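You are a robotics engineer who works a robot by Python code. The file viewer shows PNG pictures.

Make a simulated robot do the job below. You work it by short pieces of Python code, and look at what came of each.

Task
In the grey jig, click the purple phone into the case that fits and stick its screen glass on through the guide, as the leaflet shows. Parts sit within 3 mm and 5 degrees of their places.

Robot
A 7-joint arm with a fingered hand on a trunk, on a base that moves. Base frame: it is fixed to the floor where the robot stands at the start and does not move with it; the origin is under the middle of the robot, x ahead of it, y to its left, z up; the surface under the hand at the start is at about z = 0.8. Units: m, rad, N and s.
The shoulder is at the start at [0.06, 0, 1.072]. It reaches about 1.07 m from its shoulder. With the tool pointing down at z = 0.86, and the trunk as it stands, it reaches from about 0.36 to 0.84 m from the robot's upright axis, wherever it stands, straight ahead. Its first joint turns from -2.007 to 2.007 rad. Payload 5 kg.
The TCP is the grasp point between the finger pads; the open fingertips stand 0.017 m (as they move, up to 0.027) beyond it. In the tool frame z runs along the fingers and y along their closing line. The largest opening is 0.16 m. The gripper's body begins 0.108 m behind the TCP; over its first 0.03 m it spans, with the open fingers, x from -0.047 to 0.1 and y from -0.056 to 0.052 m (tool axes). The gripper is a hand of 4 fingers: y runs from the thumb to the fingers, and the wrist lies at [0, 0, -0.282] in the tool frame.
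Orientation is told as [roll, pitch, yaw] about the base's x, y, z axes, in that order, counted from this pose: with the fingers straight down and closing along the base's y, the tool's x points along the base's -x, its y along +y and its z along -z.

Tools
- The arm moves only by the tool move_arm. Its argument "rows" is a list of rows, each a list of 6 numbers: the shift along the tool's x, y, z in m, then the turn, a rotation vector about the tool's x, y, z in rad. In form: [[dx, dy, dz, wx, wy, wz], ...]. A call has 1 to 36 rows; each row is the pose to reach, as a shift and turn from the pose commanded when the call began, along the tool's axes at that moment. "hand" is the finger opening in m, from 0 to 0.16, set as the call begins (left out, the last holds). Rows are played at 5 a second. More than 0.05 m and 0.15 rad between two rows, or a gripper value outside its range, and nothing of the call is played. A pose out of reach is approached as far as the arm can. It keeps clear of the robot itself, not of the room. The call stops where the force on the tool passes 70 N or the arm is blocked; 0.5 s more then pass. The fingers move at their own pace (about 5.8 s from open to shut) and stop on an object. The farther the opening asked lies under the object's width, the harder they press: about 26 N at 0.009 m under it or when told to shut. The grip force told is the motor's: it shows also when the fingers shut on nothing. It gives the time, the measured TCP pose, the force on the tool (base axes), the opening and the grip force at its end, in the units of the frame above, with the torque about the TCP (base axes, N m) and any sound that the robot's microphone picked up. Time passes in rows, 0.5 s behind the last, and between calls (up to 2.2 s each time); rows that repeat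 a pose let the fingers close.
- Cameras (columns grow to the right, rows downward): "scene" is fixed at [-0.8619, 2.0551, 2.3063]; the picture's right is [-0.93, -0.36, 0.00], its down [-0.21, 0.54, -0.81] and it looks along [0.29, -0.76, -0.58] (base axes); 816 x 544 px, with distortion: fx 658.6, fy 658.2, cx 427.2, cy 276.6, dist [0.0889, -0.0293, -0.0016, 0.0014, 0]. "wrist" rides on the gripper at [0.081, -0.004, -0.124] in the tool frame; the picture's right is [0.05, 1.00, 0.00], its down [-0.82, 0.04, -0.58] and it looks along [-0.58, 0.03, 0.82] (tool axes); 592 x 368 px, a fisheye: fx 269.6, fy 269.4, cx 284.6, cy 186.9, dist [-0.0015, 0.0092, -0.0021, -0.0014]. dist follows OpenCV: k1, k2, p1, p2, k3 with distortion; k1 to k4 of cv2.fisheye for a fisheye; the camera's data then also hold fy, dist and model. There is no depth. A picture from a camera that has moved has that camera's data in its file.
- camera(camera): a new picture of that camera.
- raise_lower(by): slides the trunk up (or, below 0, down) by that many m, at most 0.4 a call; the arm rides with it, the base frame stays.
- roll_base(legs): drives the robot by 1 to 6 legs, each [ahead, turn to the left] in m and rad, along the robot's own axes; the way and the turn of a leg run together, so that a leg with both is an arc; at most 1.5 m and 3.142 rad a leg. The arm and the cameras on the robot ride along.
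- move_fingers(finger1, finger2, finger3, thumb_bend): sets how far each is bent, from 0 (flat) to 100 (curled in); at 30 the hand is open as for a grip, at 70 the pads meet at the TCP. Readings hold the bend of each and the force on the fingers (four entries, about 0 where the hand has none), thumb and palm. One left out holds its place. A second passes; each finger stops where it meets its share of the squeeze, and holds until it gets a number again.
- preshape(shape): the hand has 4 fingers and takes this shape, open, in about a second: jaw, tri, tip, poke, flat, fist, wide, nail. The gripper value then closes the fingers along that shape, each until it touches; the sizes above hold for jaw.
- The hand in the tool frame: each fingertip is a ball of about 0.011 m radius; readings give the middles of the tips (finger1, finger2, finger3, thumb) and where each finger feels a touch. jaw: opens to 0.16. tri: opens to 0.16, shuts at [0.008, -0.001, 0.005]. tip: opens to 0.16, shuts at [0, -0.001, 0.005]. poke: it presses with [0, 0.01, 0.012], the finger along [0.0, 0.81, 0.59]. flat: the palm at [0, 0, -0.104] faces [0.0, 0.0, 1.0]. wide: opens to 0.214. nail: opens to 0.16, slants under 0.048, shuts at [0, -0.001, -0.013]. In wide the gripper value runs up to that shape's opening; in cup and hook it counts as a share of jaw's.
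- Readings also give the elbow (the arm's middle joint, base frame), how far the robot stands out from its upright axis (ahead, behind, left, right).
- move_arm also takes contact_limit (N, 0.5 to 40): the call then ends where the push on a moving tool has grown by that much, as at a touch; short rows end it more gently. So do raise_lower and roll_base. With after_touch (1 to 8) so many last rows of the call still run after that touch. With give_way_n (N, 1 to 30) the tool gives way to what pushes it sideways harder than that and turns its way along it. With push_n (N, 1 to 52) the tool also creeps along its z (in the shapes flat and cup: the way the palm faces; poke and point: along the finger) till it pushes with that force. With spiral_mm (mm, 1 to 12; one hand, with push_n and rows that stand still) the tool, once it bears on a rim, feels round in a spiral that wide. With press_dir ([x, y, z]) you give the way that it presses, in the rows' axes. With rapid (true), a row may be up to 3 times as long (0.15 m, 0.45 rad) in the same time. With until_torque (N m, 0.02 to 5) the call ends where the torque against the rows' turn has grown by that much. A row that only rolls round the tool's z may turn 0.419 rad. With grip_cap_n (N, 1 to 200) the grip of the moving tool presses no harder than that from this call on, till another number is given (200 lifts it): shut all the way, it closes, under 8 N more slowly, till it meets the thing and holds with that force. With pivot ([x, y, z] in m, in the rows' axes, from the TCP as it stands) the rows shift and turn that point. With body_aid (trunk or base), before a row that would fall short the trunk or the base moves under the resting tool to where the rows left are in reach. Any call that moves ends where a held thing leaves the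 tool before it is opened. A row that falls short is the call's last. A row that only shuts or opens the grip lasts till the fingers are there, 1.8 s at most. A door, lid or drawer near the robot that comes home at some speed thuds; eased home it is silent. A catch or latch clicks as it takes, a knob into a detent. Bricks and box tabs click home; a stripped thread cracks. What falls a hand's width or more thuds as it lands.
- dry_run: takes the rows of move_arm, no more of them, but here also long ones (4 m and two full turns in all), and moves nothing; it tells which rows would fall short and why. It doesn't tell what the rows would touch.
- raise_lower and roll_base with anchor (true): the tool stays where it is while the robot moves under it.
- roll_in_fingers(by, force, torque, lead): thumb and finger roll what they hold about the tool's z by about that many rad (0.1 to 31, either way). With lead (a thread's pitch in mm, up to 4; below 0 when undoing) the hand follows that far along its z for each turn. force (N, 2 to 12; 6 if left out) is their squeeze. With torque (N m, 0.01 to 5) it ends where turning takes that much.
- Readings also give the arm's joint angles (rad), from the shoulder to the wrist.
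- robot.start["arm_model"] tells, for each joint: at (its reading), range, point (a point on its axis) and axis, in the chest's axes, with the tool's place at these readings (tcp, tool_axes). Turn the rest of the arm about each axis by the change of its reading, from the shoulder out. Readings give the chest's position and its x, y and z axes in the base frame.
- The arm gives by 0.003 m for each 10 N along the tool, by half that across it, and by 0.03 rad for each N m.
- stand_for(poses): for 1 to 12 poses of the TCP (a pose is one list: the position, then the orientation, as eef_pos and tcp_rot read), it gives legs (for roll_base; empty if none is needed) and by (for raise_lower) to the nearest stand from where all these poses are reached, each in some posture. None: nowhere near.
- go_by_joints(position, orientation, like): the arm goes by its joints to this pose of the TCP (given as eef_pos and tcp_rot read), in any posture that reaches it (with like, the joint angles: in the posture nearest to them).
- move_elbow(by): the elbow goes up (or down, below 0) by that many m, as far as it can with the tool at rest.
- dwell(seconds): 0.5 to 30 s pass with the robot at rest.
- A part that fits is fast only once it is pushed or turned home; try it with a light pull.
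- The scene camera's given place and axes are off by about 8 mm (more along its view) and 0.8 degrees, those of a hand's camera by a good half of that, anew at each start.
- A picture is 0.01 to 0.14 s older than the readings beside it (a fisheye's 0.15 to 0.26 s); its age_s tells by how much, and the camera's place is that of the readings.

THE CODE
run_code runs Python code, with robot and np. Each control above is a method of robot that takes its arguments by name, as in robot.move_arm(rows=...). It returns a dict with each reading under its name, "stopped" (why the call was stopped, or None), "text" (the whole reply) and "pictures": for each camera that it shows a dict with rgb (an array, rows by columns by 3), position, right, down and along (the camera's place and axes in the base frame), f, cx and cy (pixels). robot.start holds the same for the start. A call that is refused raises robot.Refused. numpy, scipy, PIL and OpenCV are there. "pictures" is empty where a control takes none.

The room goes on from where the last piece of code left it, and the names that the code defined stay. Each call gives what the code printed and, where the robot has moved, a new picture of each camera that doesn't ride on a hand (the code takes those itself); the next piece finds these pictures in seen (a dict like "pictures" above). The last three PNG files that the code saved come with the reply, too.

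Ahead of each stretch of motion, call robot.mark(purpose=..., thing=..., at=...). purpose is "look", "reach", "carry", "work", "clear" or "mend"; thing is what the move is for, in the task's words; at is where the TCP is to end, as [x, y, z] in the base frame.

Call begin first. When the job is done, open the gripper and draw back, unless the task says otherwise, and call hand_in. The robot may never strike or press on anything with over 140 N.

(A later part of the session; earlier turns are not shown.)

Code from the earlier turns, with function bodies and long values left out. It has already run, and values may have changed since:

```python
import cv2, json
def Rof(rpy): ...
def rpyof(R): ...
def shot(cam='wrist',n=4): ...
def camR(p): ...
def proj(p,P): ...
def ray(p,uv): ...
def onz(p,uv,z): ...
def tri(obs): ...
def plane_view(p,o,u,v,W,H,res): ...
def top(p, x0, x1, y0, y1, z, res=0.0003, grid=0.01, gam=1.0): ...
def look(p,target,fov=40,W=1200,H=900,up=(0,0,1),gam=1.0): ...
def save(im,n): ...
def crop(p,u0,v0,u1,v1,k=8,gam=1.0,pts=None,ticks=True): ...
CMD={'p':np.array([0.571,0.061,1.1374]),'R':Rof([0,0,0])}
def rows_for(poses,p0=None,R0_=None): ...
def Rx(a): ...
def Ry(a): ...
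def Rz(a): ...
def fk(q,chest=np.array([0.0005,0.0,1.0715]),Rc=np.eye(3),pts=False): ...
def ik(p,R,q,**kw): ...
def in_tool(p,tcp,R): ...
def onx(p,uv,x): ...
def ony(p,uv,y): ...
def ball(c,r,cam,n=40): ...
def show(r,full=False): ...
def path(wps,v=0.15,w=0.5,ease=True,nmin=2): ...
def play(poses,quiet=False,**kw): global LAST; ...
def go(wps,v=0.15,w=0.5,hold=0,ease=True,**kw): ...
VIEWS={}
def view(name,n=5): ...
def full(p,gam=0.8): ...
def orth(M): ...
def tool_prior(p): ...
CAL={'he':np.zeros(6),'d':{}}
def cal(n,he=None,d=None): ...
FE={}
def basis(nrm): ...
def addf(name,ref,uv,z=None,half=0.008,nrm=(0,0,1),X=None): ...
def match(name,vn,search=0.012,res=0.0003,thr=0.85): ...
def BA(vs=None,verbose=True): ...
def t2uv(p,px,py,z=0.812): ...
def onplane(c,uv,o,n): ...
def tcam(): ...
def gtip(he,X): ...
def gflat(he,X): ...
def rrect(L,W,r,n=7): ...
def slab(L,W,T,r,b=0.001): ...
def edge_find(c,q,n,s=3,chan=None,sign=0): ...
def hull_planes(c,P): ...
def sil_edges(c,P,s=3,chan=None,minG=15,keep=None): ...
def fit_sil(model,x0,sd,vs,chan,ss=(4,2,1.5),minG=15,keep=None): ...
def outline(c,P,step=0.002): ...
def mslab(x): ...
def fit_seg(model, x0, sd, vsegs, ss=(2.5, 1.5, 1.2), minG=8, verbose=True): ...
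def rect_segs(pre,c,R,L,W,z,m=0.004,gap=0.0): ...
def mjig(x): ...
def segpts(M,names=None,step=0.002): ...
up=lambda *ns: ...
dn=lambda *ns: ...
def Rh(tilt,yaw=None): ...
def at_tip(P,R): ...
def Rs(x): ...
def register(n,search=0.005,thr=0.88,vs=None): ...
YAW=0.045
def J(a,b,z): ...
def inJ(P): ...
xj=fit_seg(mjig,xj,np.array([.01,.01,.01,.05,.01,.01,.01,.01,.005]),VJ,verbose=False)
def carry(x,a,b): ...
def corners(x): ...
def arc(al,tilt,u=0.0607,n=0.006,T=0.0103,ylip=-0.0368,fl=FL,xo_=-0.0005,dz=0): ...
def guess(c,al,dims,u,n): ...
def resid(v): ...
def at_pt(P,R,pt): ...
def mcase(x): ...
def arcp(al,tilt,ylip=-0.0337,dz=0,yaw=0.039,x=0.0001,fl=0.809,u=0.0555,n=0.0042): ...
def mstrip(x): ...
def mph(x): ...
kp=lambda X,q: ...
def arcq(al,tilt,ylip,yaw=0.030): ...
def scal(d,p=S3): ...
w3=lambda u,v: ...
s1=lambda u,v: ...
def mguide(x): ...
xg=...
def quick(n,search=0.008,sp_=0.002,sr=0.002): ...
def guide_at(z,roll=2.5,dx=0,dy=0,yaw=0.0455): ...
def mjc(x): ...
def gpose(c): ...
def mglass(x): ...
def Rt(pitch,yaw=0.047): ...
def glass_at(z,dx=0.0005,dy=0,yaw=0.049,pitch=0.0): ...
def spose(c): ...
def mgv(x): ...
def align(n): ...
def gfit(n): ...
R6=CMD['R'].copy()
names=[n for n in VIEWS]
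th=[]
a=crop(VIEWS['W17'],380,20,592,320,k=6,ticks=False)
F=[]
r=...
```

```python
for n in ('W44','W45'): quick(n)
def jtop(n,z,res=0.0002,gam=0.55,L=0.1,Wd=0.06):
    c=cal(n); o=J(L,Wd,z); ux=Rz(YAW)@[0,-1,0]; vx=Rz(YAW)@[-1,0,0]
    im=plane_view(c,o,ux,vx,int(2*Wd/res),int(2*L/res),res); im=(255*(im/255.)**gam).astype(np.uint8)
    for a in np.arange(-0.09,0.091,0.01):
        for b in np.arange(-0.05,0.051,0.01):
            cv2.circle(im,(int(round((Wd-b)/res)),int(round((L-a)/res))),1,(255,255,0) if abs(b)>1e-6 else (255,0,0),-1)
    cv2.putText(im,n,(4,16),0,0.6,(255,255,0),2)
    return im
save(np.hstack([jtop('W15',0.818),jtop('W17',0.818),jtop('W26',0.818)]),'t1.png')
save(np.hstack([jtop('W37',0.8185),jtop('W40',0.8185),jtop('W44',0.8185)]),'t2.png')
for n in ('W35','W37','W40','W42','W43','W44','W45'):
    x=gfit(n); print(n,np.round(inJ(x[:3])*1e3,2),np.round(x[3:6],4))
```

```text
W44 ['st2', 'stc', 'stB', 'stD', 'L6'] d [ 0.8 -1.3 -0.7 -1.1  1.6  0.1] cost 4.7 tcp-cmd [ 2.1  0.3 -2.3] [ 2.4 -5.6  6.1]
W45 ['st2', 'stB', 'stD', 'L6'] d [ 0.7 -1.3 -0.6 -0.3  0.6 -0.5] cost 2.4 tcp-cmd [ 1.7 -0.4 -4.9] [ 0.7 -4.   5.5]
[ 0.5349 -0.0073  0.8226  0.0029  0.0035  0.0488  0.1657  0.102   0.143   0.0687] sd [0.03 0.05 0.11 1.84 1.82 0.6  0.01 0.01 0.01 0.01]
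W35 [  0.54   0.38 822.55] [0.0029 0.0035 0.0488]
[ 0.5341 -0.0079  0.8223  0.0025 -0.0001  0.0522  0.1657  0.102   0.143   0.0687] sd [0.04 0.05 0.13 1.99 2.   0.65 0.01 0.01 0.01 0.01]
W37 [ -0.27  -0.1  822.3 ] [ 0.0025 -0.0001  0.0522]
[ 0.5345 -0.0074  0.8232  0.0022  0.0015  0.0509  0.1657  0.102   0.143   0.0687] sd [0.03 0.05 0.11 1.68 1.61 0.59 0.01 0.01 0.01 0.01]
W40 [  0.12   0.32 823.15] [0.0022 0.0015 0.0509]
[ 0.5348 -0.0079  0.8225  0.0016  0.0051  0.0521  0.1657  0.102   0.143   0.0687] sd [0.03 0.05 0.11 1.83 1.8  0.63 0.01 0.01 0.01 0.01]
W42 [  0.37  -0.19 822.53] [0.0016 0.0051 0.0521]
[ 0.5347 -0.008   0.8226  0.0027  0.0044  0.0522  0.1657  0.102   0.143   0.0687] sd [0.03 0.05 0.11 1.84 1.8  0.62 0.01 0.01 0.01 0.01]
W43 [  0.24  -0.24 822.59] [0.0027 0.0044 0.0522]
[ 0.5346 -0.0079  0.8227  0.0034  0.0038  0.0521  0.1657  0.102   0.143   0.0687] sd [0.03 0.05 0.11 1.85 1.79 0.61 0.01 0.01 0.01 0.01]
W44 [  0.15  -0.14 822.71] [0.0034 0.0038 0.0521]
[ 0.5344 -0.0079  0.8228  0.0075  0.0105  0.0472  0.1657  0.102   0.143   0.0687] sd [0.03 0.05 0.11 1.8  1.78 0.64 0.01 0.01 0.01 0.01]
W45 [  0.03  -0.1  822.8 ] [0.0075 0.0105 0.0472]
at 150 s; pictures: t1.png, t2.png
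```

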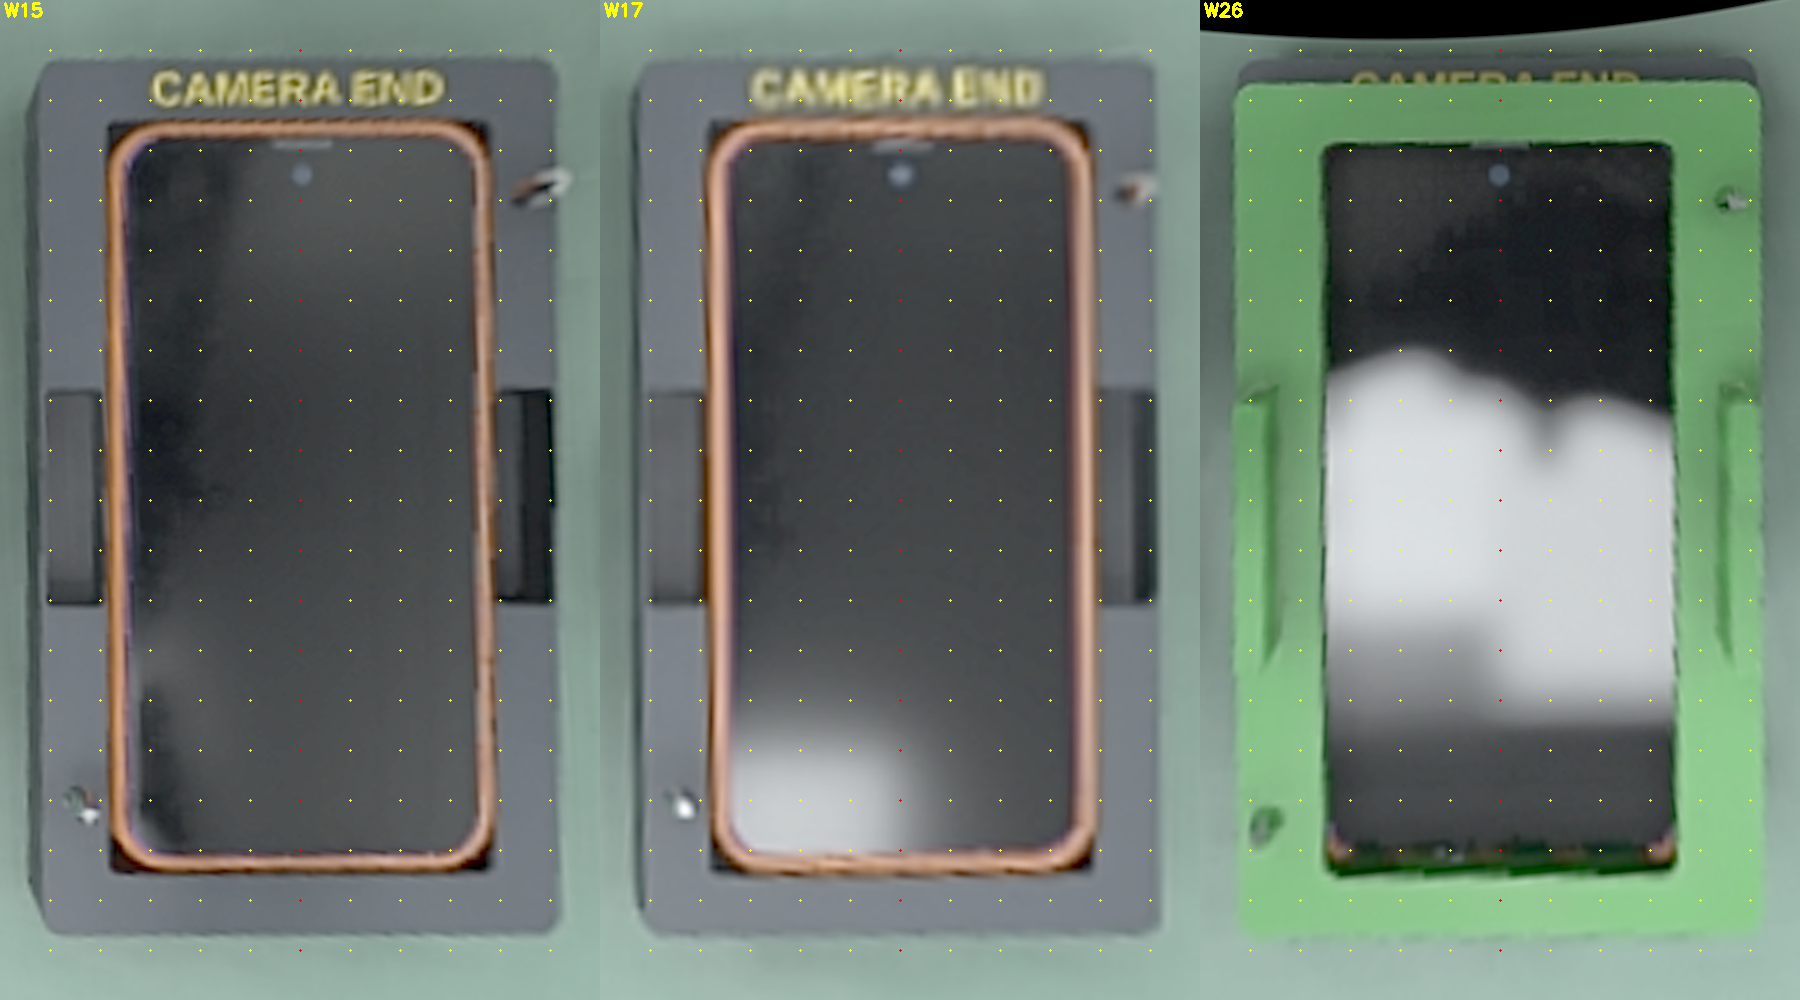

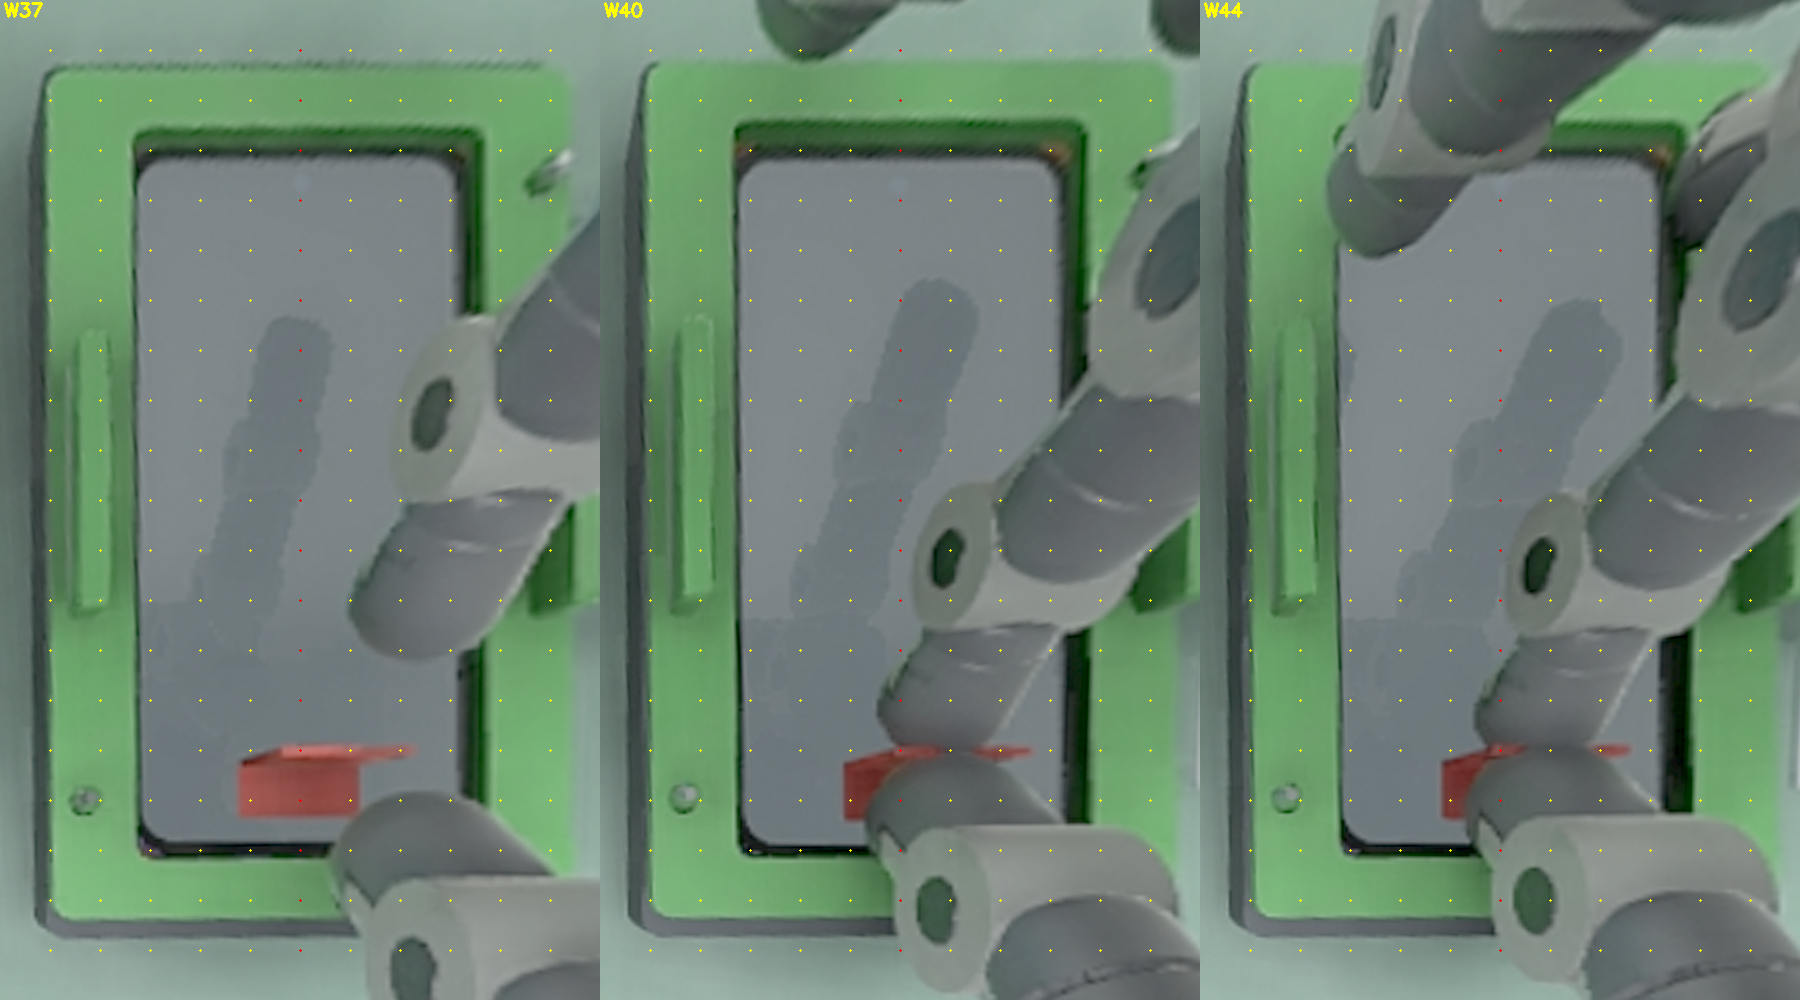

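```python
print('xg',np.round(xg,4),'xj',np.round(xj,4))
for k in FE: print(k,np.round(FE[k]['X'],4),len(FE[k]['obs']))
a=[]
for n in ('W21','W22','W23','W24','W25','W26'):
    a.append(crop(VIEWS[n],210,215,360,265,k=6,gam=0.6))
save(np.vstack([np.hstack(a[i:i+2]) for i in (0,2,4)]),'g1.png')
a=[crop(VIEWS[n],470,100,592,310,k=5,ticks=False) for n in ('W35','W37','W30')]
save(np.hstack(a),'g2.png')
```

```text
xg [ 0.7412  0.7907  0.804   0.0088  0.0015 -1.2408  0.1657  0.102   0.143   0.0687] xj [ 0.5344 -0.0078  0.8172  0.046   0.1516  0.0775  0.1765  0.104   0.0106]
washer [0.5338 0.2223 0.8082] 10
green [0.5883 0.2116 0.8122] 10
red [ 0.6397 -0.1175  0.812 ] 17
st1 [ 0.5715 -0.1138  0.8003] 19
st2 [ 0.4915 -0.1133  0.8003] 29
stc [ 0.5317 -0.1137  0.8002] 18
txt1 [0.6158 0.0199 0.8175] 6
txt2 [ 0.6178 -0.0277  0.8177] 4
stA [ 0.5813 -0.1402  0.8003] 27
stB [ 0.4819 -0.088   0.8005] 30
stC [ 0.5812 -0.0879  0.8004] 18
stD [ 0.4815 -0.1396  0.8003] 31
jigc [ 0.4503 -0.0632  0.8174] 10
jigd [ 0.6246 -0.0553  0.8173] 14
yellow [0.5918 0.3196 0.8146] 2
nut [0.6008 0.4088 0.8141] 2
L0 [0.7135 0.072  0.8515] 12
L1 [ 0.7145 -0.0504  0.8488] 5
L2 [0.7468 0.1043 0.9144] 4
L3 [0.8141 0.0056 1.0274] 2
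L4 [ 0.7971 -0.0567  0.9933] 2
L5 [0.7001 0.1034 0.8288] 10
L6 [ 0.7056 -0.0083  0.8351] 13
L7 [0.7705 0.1067 0.955 ] 2
L8 [ 0.7774 -0.0082  0.9613] 2
L9 [0.8024 0.0196 1.0029] 4
L10 [ 0.7433 -0.1183  0.8969] 2
L11 [ 0.7067 -0.2157  0.8301] 7
L12 [ 0.7579 -0.1587  0.9173] 1
L13 [0.6891 0.0515 0.8102] 6
L14 [0.7449 0.03   0.9055] 5
M0 [0.6876 0.2403 0.8451] 7
M1 [0.6857 0.2776 0.845 ] 5
M2 [0.6846 0.3167 0.8444] 3
M3 [0.6885 0.2129 0.844 ] 7
M4 [0.6848 0.3434 0.8414] 1
M5 [0.7386 0.352  0.9351] 1
M6 [0.6896 0.4498 0.8562] 1
M7 [0.7086 0.3098 0.8806] 1
at 150 s; pictures: g1.png, g2.png
```

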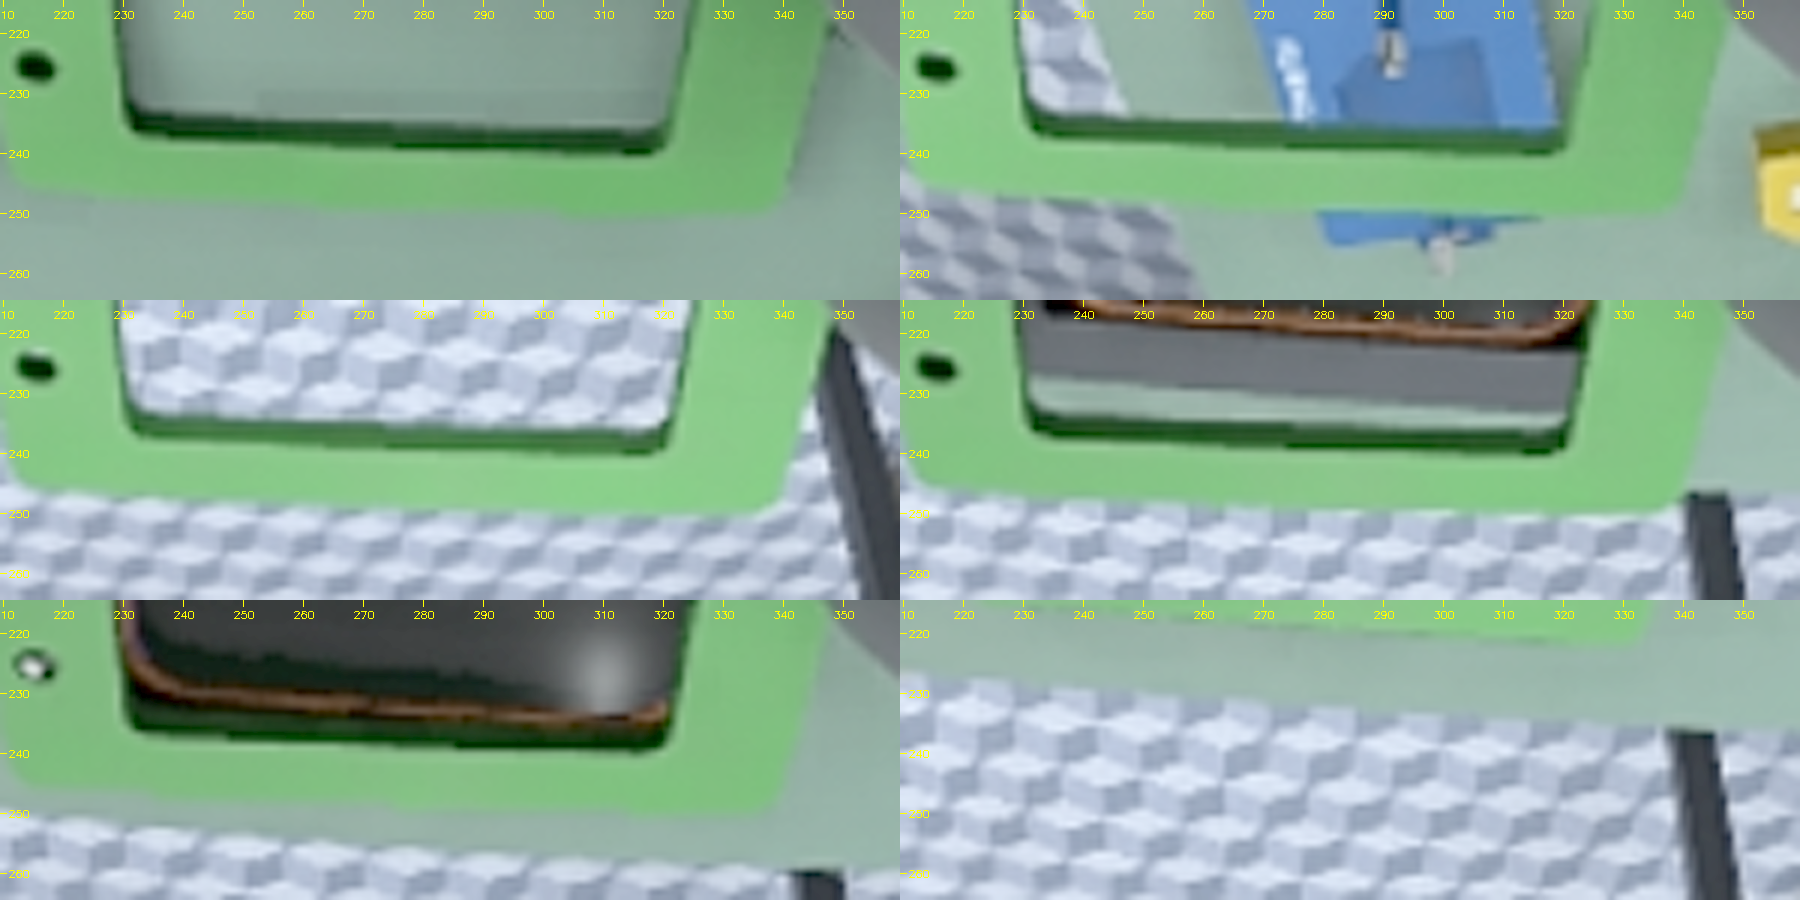

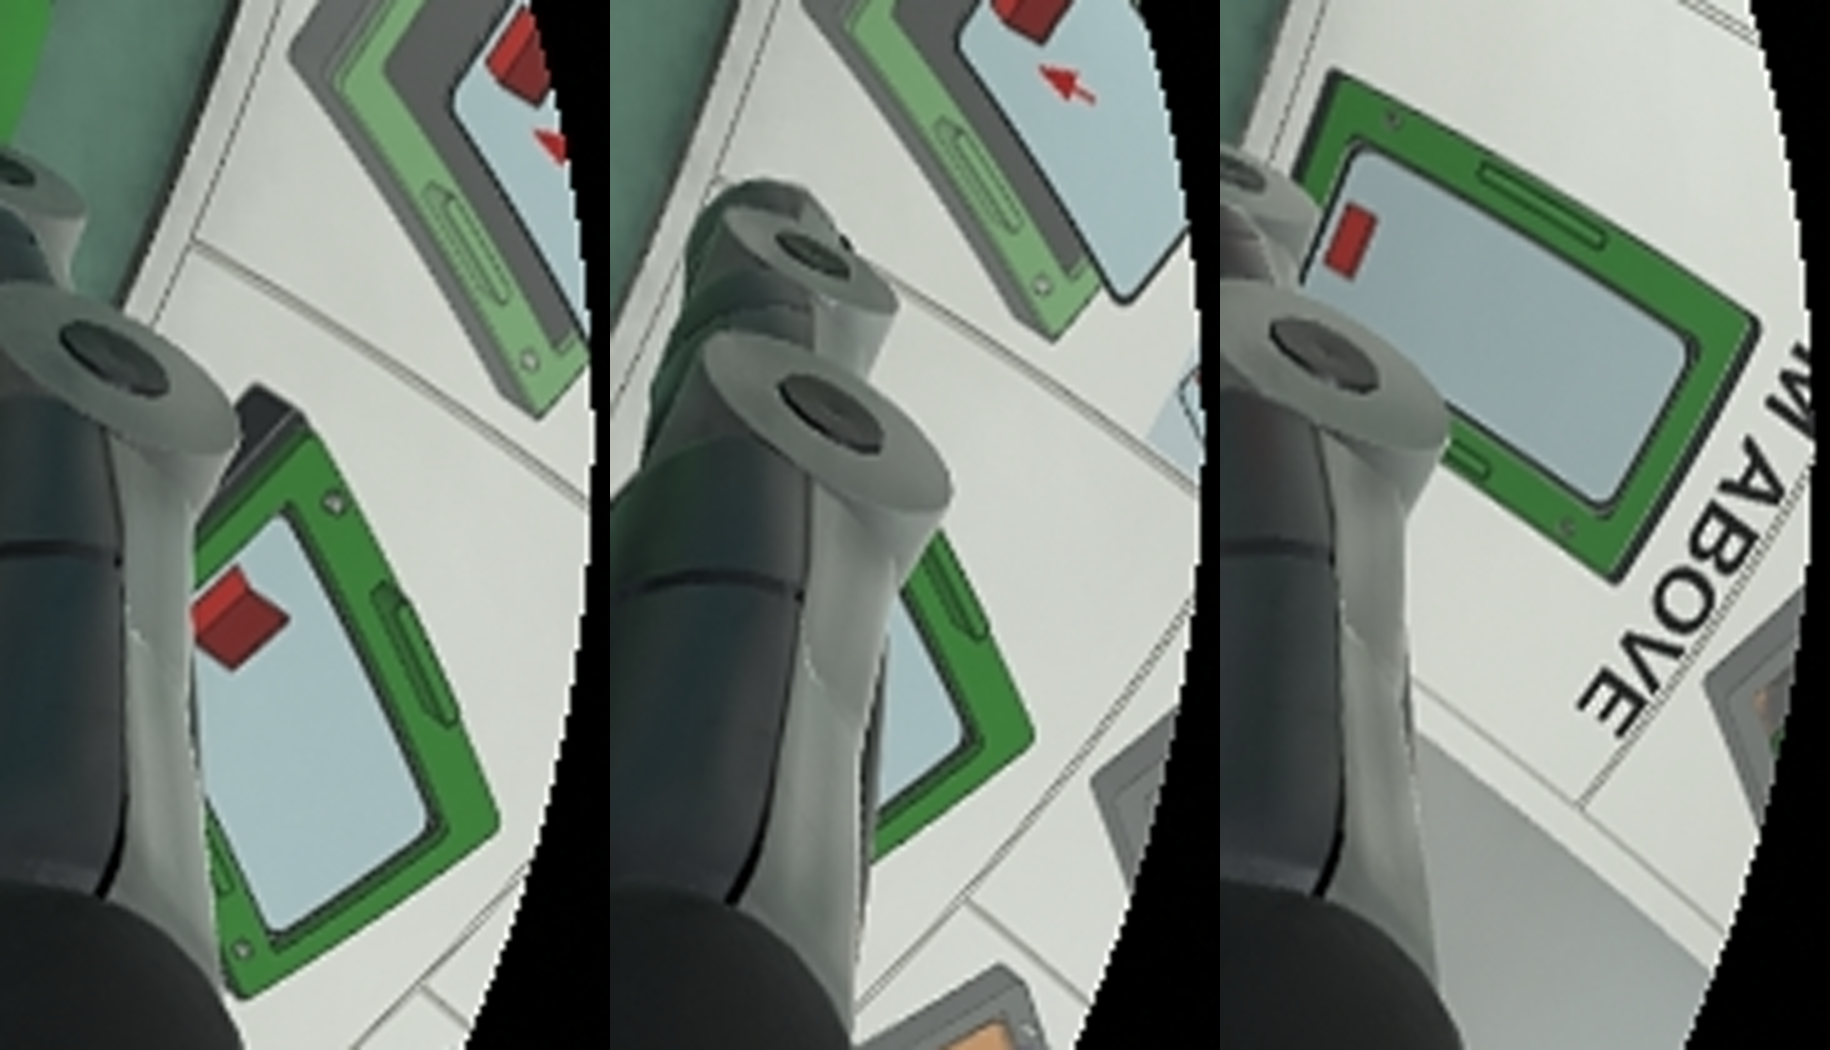

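```python
for n in ('W21','W22','W23','W24'):
    im=VIEWS[n]['rgb'].astype(float)
    print(n); print(np.round(im[231:243,278:283].mean(1)).astype(int).T)
c=cal('W21')
P=onz(c,(280,238.7),0.804) if True else None
print(P,c['position'])
for t in (0.003,0.004,0.005,0.006):
    print(t,proj(c,P-[0,0,t]))
# step-5 panel of the leaflet, close up
a=[crop(VIEWS[n],515,60,592,190,k=8,gam=0.9,ticks=False) for n in ('W35','W43','W36')]
save(np.hstack(a),'g2.png')
a=[crop(VIEWS[n],110,50,260,130,k=6,gam=0.6) for n in ('W36','W16')]+[crop(VIEWS[n],260,50,410,130,k=6,gam=0.6) for n in ('W36','W16')]
save(np.vstack([np.hstack([a[0],a[2]]),np.hstack([a[1],a[3]])]),'g1.png')
```

```text
W21
[[ 84  84  84  89  49  23  12  10   2  69  85  77]
 [115 114 114 117  76  49  39  40  41 124 153 151]
 [101 101 101 104  60  29  15  12   3  68  84  77]]
W22
[[ 61  69  73  66  46  31  23  23  15  80  97  90]
 [106 113 117 109  88  71  62  64  63 141 168 165]
 [169 177 178 159 112  64  35  25  16  81  97  89]]
W23
[[198 194 177 135  81  47  33  32  24  89 106 100]
 [214 210 193 156 109  84  77  79  77 153 179 177]
 [239 235 218 174 108  60  37  32  23  88 105 100]]
W24
[[ 83 107 110 115  65  30  15  13   4  82 102  95]
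 [102 133 140 145  93  57  43  44  45 139 172 170]
 [ 98 124 127 130  75  34  15  12   4  82 103  95]]
[0.76456592 0.7239047  0.804     ] [0.71177099 0.86348206 0.94521234]
0.003 [280.0334136  235.87158662]
0.004 [280.04446728 234.94133528]
0.005 [280.05547859 234.01729309]
0.006 [280.06644737 233.09941952]
at 150 s; pictures: g2.png, g1.png
```

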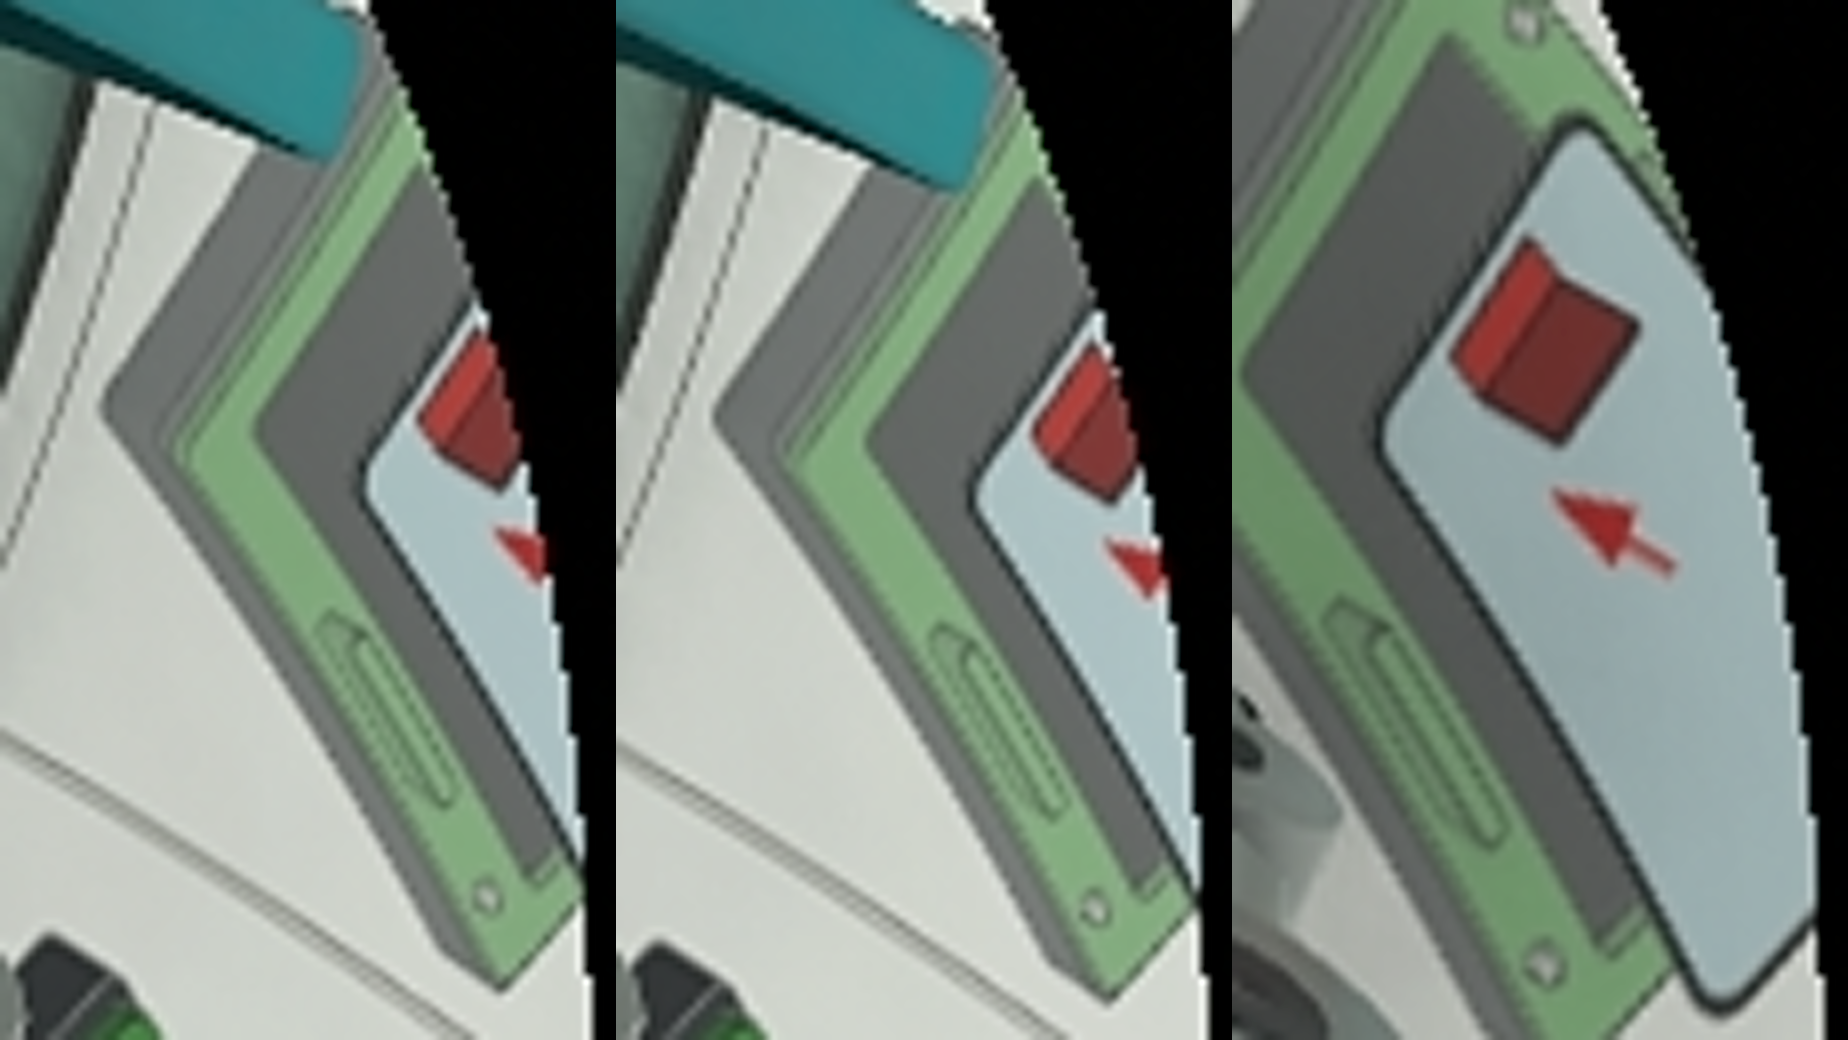

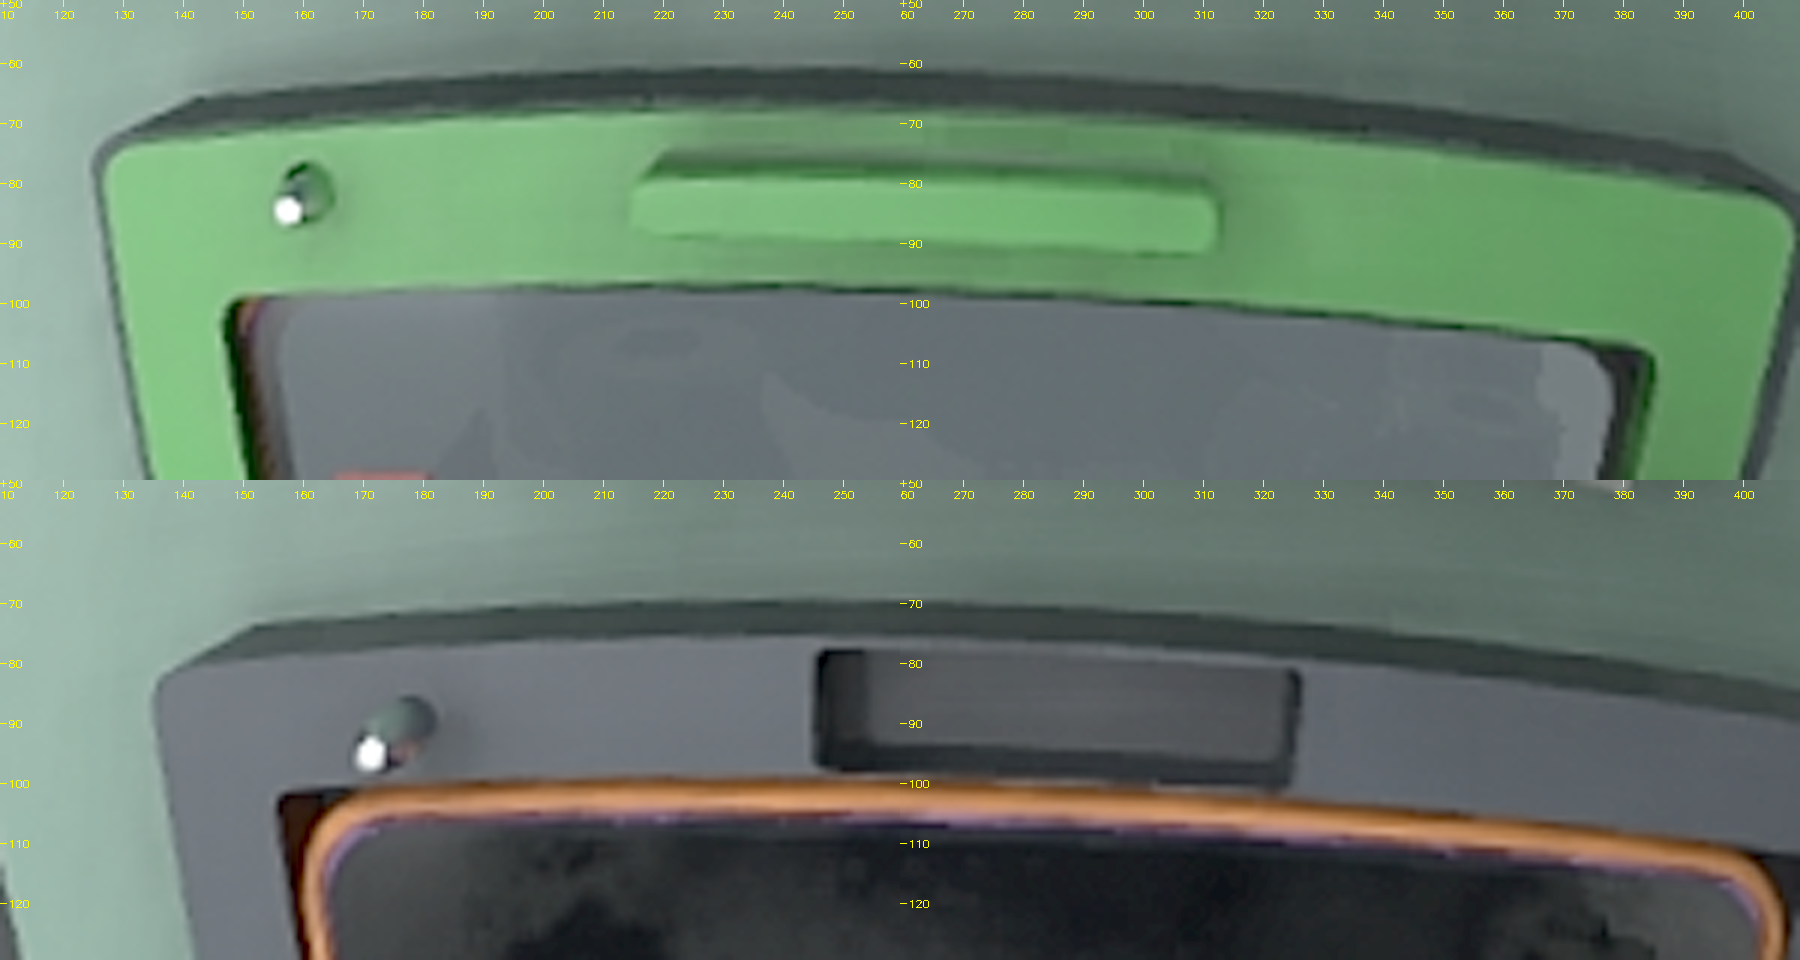

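```python
for n in ('W41','W42','W44','W45'):
    print('==',n, VIEWS[n]['rd']['eef_pos']); align(n)
```

```text
== W41 [0.4808, -0.0097, 0.8493]
[('W41', 'oN', 23, 0.07), ('W41', 'oL', 73, 0.05), ('W41', 'oF', 5, -0.04), ('W41', 'oR1', 15, 0.02), ('W41', 'wN', 12, -0.16), ('W41', 'wL', 60, -0.05), ('W41', 'wR1', 5, -0.36)]
[ 0.5346 -0.0067  0.8238  0.0023  0.0023  0.0534  0.1657  0.102   0.143   0.0687] sd [0.03 0.05 0.11 2.   2.08 0.66 0.01 0.01 0.01 0.01]
glass rpy [-0.001   0.0005  0.0542] guide [0.0002 0.001  0.8238]
-0.071 [-70.43   0.8    4.86]
0 [0.57 0.86 4.98]
0.071 [71.57  0.93  5.11]
== W42 [0.4807, -0.0087, 0.8383]
[('W42', 'oN', 22, 0.05), ('W42', 'oL', 76, -0.04), ('W42', 'oF', 5, 0.01), ('W42', 'oR1', 16, -0.05), ('W42', 'wN', 11, -0.15), ('W42', 'wL', 61, 0.03), ('W42', 'wF', 6, 0.02), ('W42', 'wR1', 5, 0.11), ('W42', 'wR2', 2, -0.21)]
[ 0.5348 -0.008   0.8225  0.0006  0.0036  0.0524  0.1657  0.102   0.143   0.0687] sd [0.03 0.05 0.1  1.71 1.55 0.58 0.01 0.01 0.01 0.01]
glass rpy [-0.0016  0.0004  0.054 ] guide [ 0.0004 -0.0002  0.8225]
-0.071 [-70.79   1.4   -5.6 ]
0 [ 0.21  1.51 -5.38]
0.071 [71.21  1.62 -5.15]
== W44 [0.4814, -0.0087, 0.8375]
[('W44', 'oN', 23, 0.09), ('W44', 'oL', 77, -0.0), ('W44', 'oF', 5, 0.08), ('W44', 'oR1', 16, 0.03), ('W44', 'wN', 12, -0.28), ('W44', 'wL', 60, -0.0), ('W44', 'wF', 7, -0.01), ('W44', 'wR1', 5, -0.18), ('W44', 'wR2', 1, -0.36)]
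[ 0.5346 -0.0079  0.8227  0.0026  0.0027  0.0524  0.1657  0.102   0.143   0.0687] sd [0.03 0.05 0.1  1.71 1.54 0.57 0.01 0.01 0.01 0.01]
glass rpy [-0.0003 -0.001   0.0548] guide [ 0.0001 -0.0002  0.8227]
-0.071 [-69.8    0.82  -7.97]
0 [ 1.2   1.   -7.71]
0.071 [72.2   1.17 -7.44]
== W45 [0.4812, -0.0083, 0.8411]
[('W45', 'oN', 23, 0.05), ('W45', 'oL', 76, -0.02), ('W45', 'oF', 5, 0.11), ('W45', 'oR1', 16, -0.0), ('W45', 'wN', 13, -0.1), ('W45', 'wL', 62, -0.01), ('W45', 'wF', 6, -0.05), ('W45', 'wR1', 5, 0.21), ('W45', 'wR2', 12, -0.7)]
[ 0.5344 -0.0079  0.8227  0.0053  0.0073  0.0481  0.1657  0.102   0.143   0.0687] sd [0.03 0.04 0.1  1.7  1.55 0.59 0.01 0.01 0.01 0.01]
glass rpy [-0.002   0.0007  0.0542] guide [ 0.     -0.0002  0.8227]
-0.071 [-70.18   0.07  -3.87]
0 [ 0.81  0.5  -3.4 ]
0.071 [71.81  0.94 -2.93]
at 150 s; pictures: none, as the robot has not moved
```

```python
CMD['p']=CMD['p']+[0,0,-0.0032]
p0=CMD['p'].copy()
robot.mark(purpose='mend',thing='screen glass',at=[0.4808,-0.0087,0.838])
ps=path([(p0+[0,0,0.009],R6)],v=0.02)
keep=dict(CMD); CMD['p']=p0+[0,0,0.009]
ps+=path([(np.array([0.4796,-0.0099,0.8388]),R6)],v=0.012); CMD.update(keep)
r=play(ps,contact_limit=4)
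p=view('W46'); p['loaded']=True
quick('W46'); align('W46')
save(np.hstack([crop(VIEWS[n],200,50,490,230,k=3,gam=0.7) for n in ('W42','W46')]),'cmp.png')
```

```text
{'stopped': None, 'time_s': 152.7, 'eef_pos': [0.4808, -0.01, 0.8379], 'tcp_rot': [0.109, 0.001, -1.518], 'contact_force': [-0.3, 0.4, -0.6], 'moment': [-0.03, -0.02, 0.0], 'finger_gap': 0.0006, 'grasp_force': 26.2, 'finger forces': [0.1, 24.2, 0.0, 0.0, 23.8, 0.0], 'fingertips': [[0.0294, 0.0935, 0.0061], [0.0008, 0.007, 0.0052], [-0.0299, 0.0947, 0.0048], [-0.0002, -0.011, 0.0026]], 'joint angles': [0.955, 0.431, 0.01, 2.059, -0.023, 0.695, -1.292]}
{'touch': [None, [0.0004, -0.0002, 0.0038], None, [0.0002, -0.0014, 0.0032]], "joints allow a turn about the tool's z of": [6.109, -2.443]}
cmd [ 0.4796 -0.0099  0.8388] [ 0.105 -0.    -1.524]
W46 ['st2', 'stB', 'stD', 'L6'] d [ 0.2 -1.1 -0.2 -0.6  0.6 -0.4] cost 3.0 tcp-cmd [ 1.7 -0.4 -1.7] [ 2.2 -4.4  6.2]
[('W46', 'oN', 23, 0.11), ('W46', 'oL', 76, -0.01), ('W46', 'oF', 5, -0.01), ('W46', 'oR1', 16, -0.1), ('W46', 'wN', 12, -0.24), ('W46', 'wL', 63, -0.01), ('W46', 'wF', 7, 0.03), ('W46', 'wR1', 5, 0.04), ('W46', 'wR2', 3, -0.37)]
[ 0.5346 -0.008   0.8226  0.0033  0.0042  0.0493  0.1657  0.102   0.143   0.0687] sd [0.03 0.04 0.1  1.7  1.51 0.58 0.01 0.01 0.01 0.01]
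glass rpy [-0.0004  0.0002  0.055 ] guide [ 0.0001 -0.0003  0.8226]
-0.071 [-70.52   0.06  -6.89]
0 [ 0.48  0.47 -6.6 ]
0.071 [71.48  0.87 -6.31]
at 153 s; pictures: scene, cmp.png
```

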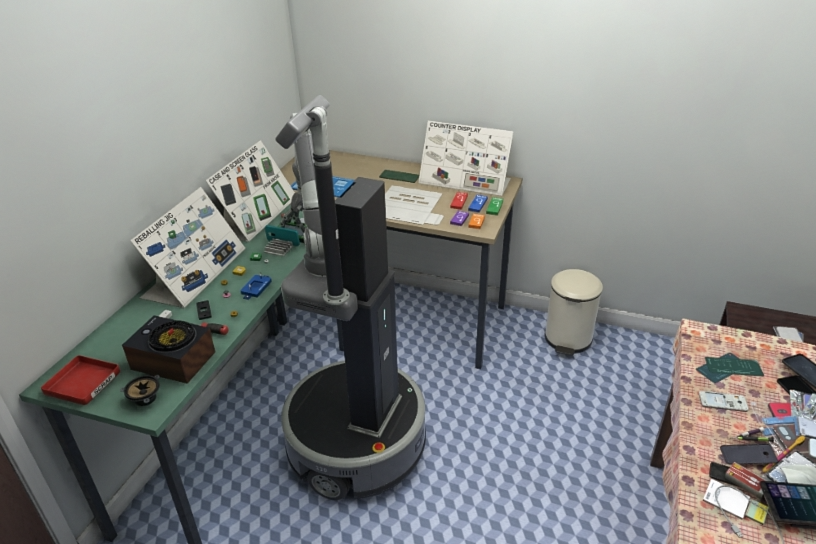

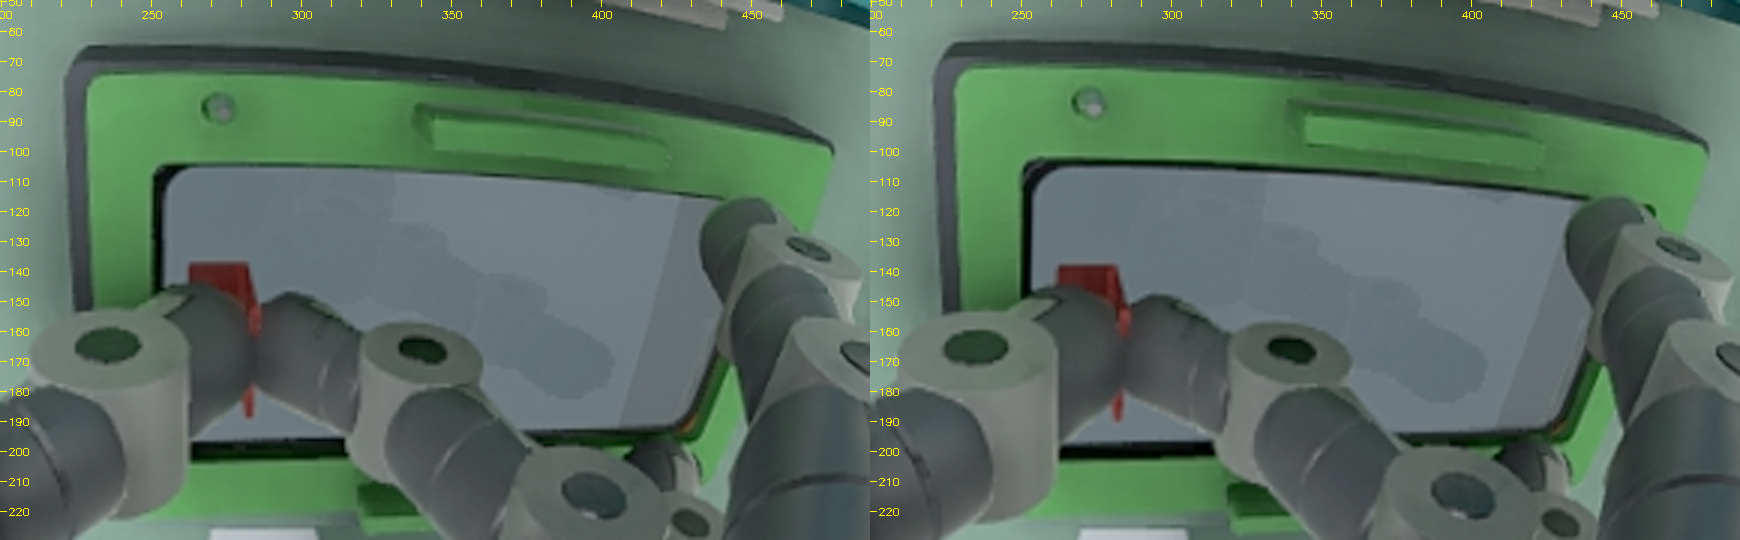

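```python
p0=CMD['p'].copy(); R0=Rt(0); T=J(0.012,0,0.841)
robot.mark(purpose='clear',thing='screen glass',at=[float(v) for v in p0+[0.002,0,0.026]])
ps=[(p0,R6)]*3+path([(p0+[0.0015,0,0.008],R6),(p0+[0.002,0,0.026],Rt(5))],v=0.05)
r=play(ps,hand=0.012,grip_cap_n=200)
view('W47')
print(r['finger forces'])
save(crop(VIEWS['W47'],200,40,490,230,k=5,gam=0.7),'cmp.png')
```

```text
{'stopped': None, 'time_s': 158.4, 'eef_pos': [0.483, -0.011, 0.8634], 'tcp_rot': [0.007, 0.095, -3.044], 'contact_force': [0.1, -1.6, -0.2], 'moment': [-0.01, -0.02, -0.02], 'finger_gap': 0.0129, 'grasp_force': 0.1, 'finger forces': [0.0, 0.0, 0.0, 0.0, 0.1, 0.0], 'fingertips': [[0.0295, 0.1251, -0.0151], [0.0001, 0.0158, 0.0058], [-0.0307, 0.1237, -0.0152], [-0.0001, -0.0186, 0.0036]], 'joint angles': [0.623, 0.41, -0.358, 2.037, 0.136, 0.806, 0.059]}
{"joints allow a turn about the tool's z of": [4.712, -4.014]}
cmd [ 0.4816 -0.0099  0.8648] [ 0.087 -0.    -1.524]
[0.0, 0.0, 0.0, 0.0, 0.1, 0.0]
at 158 s; pictures: scene, cmp.png
```

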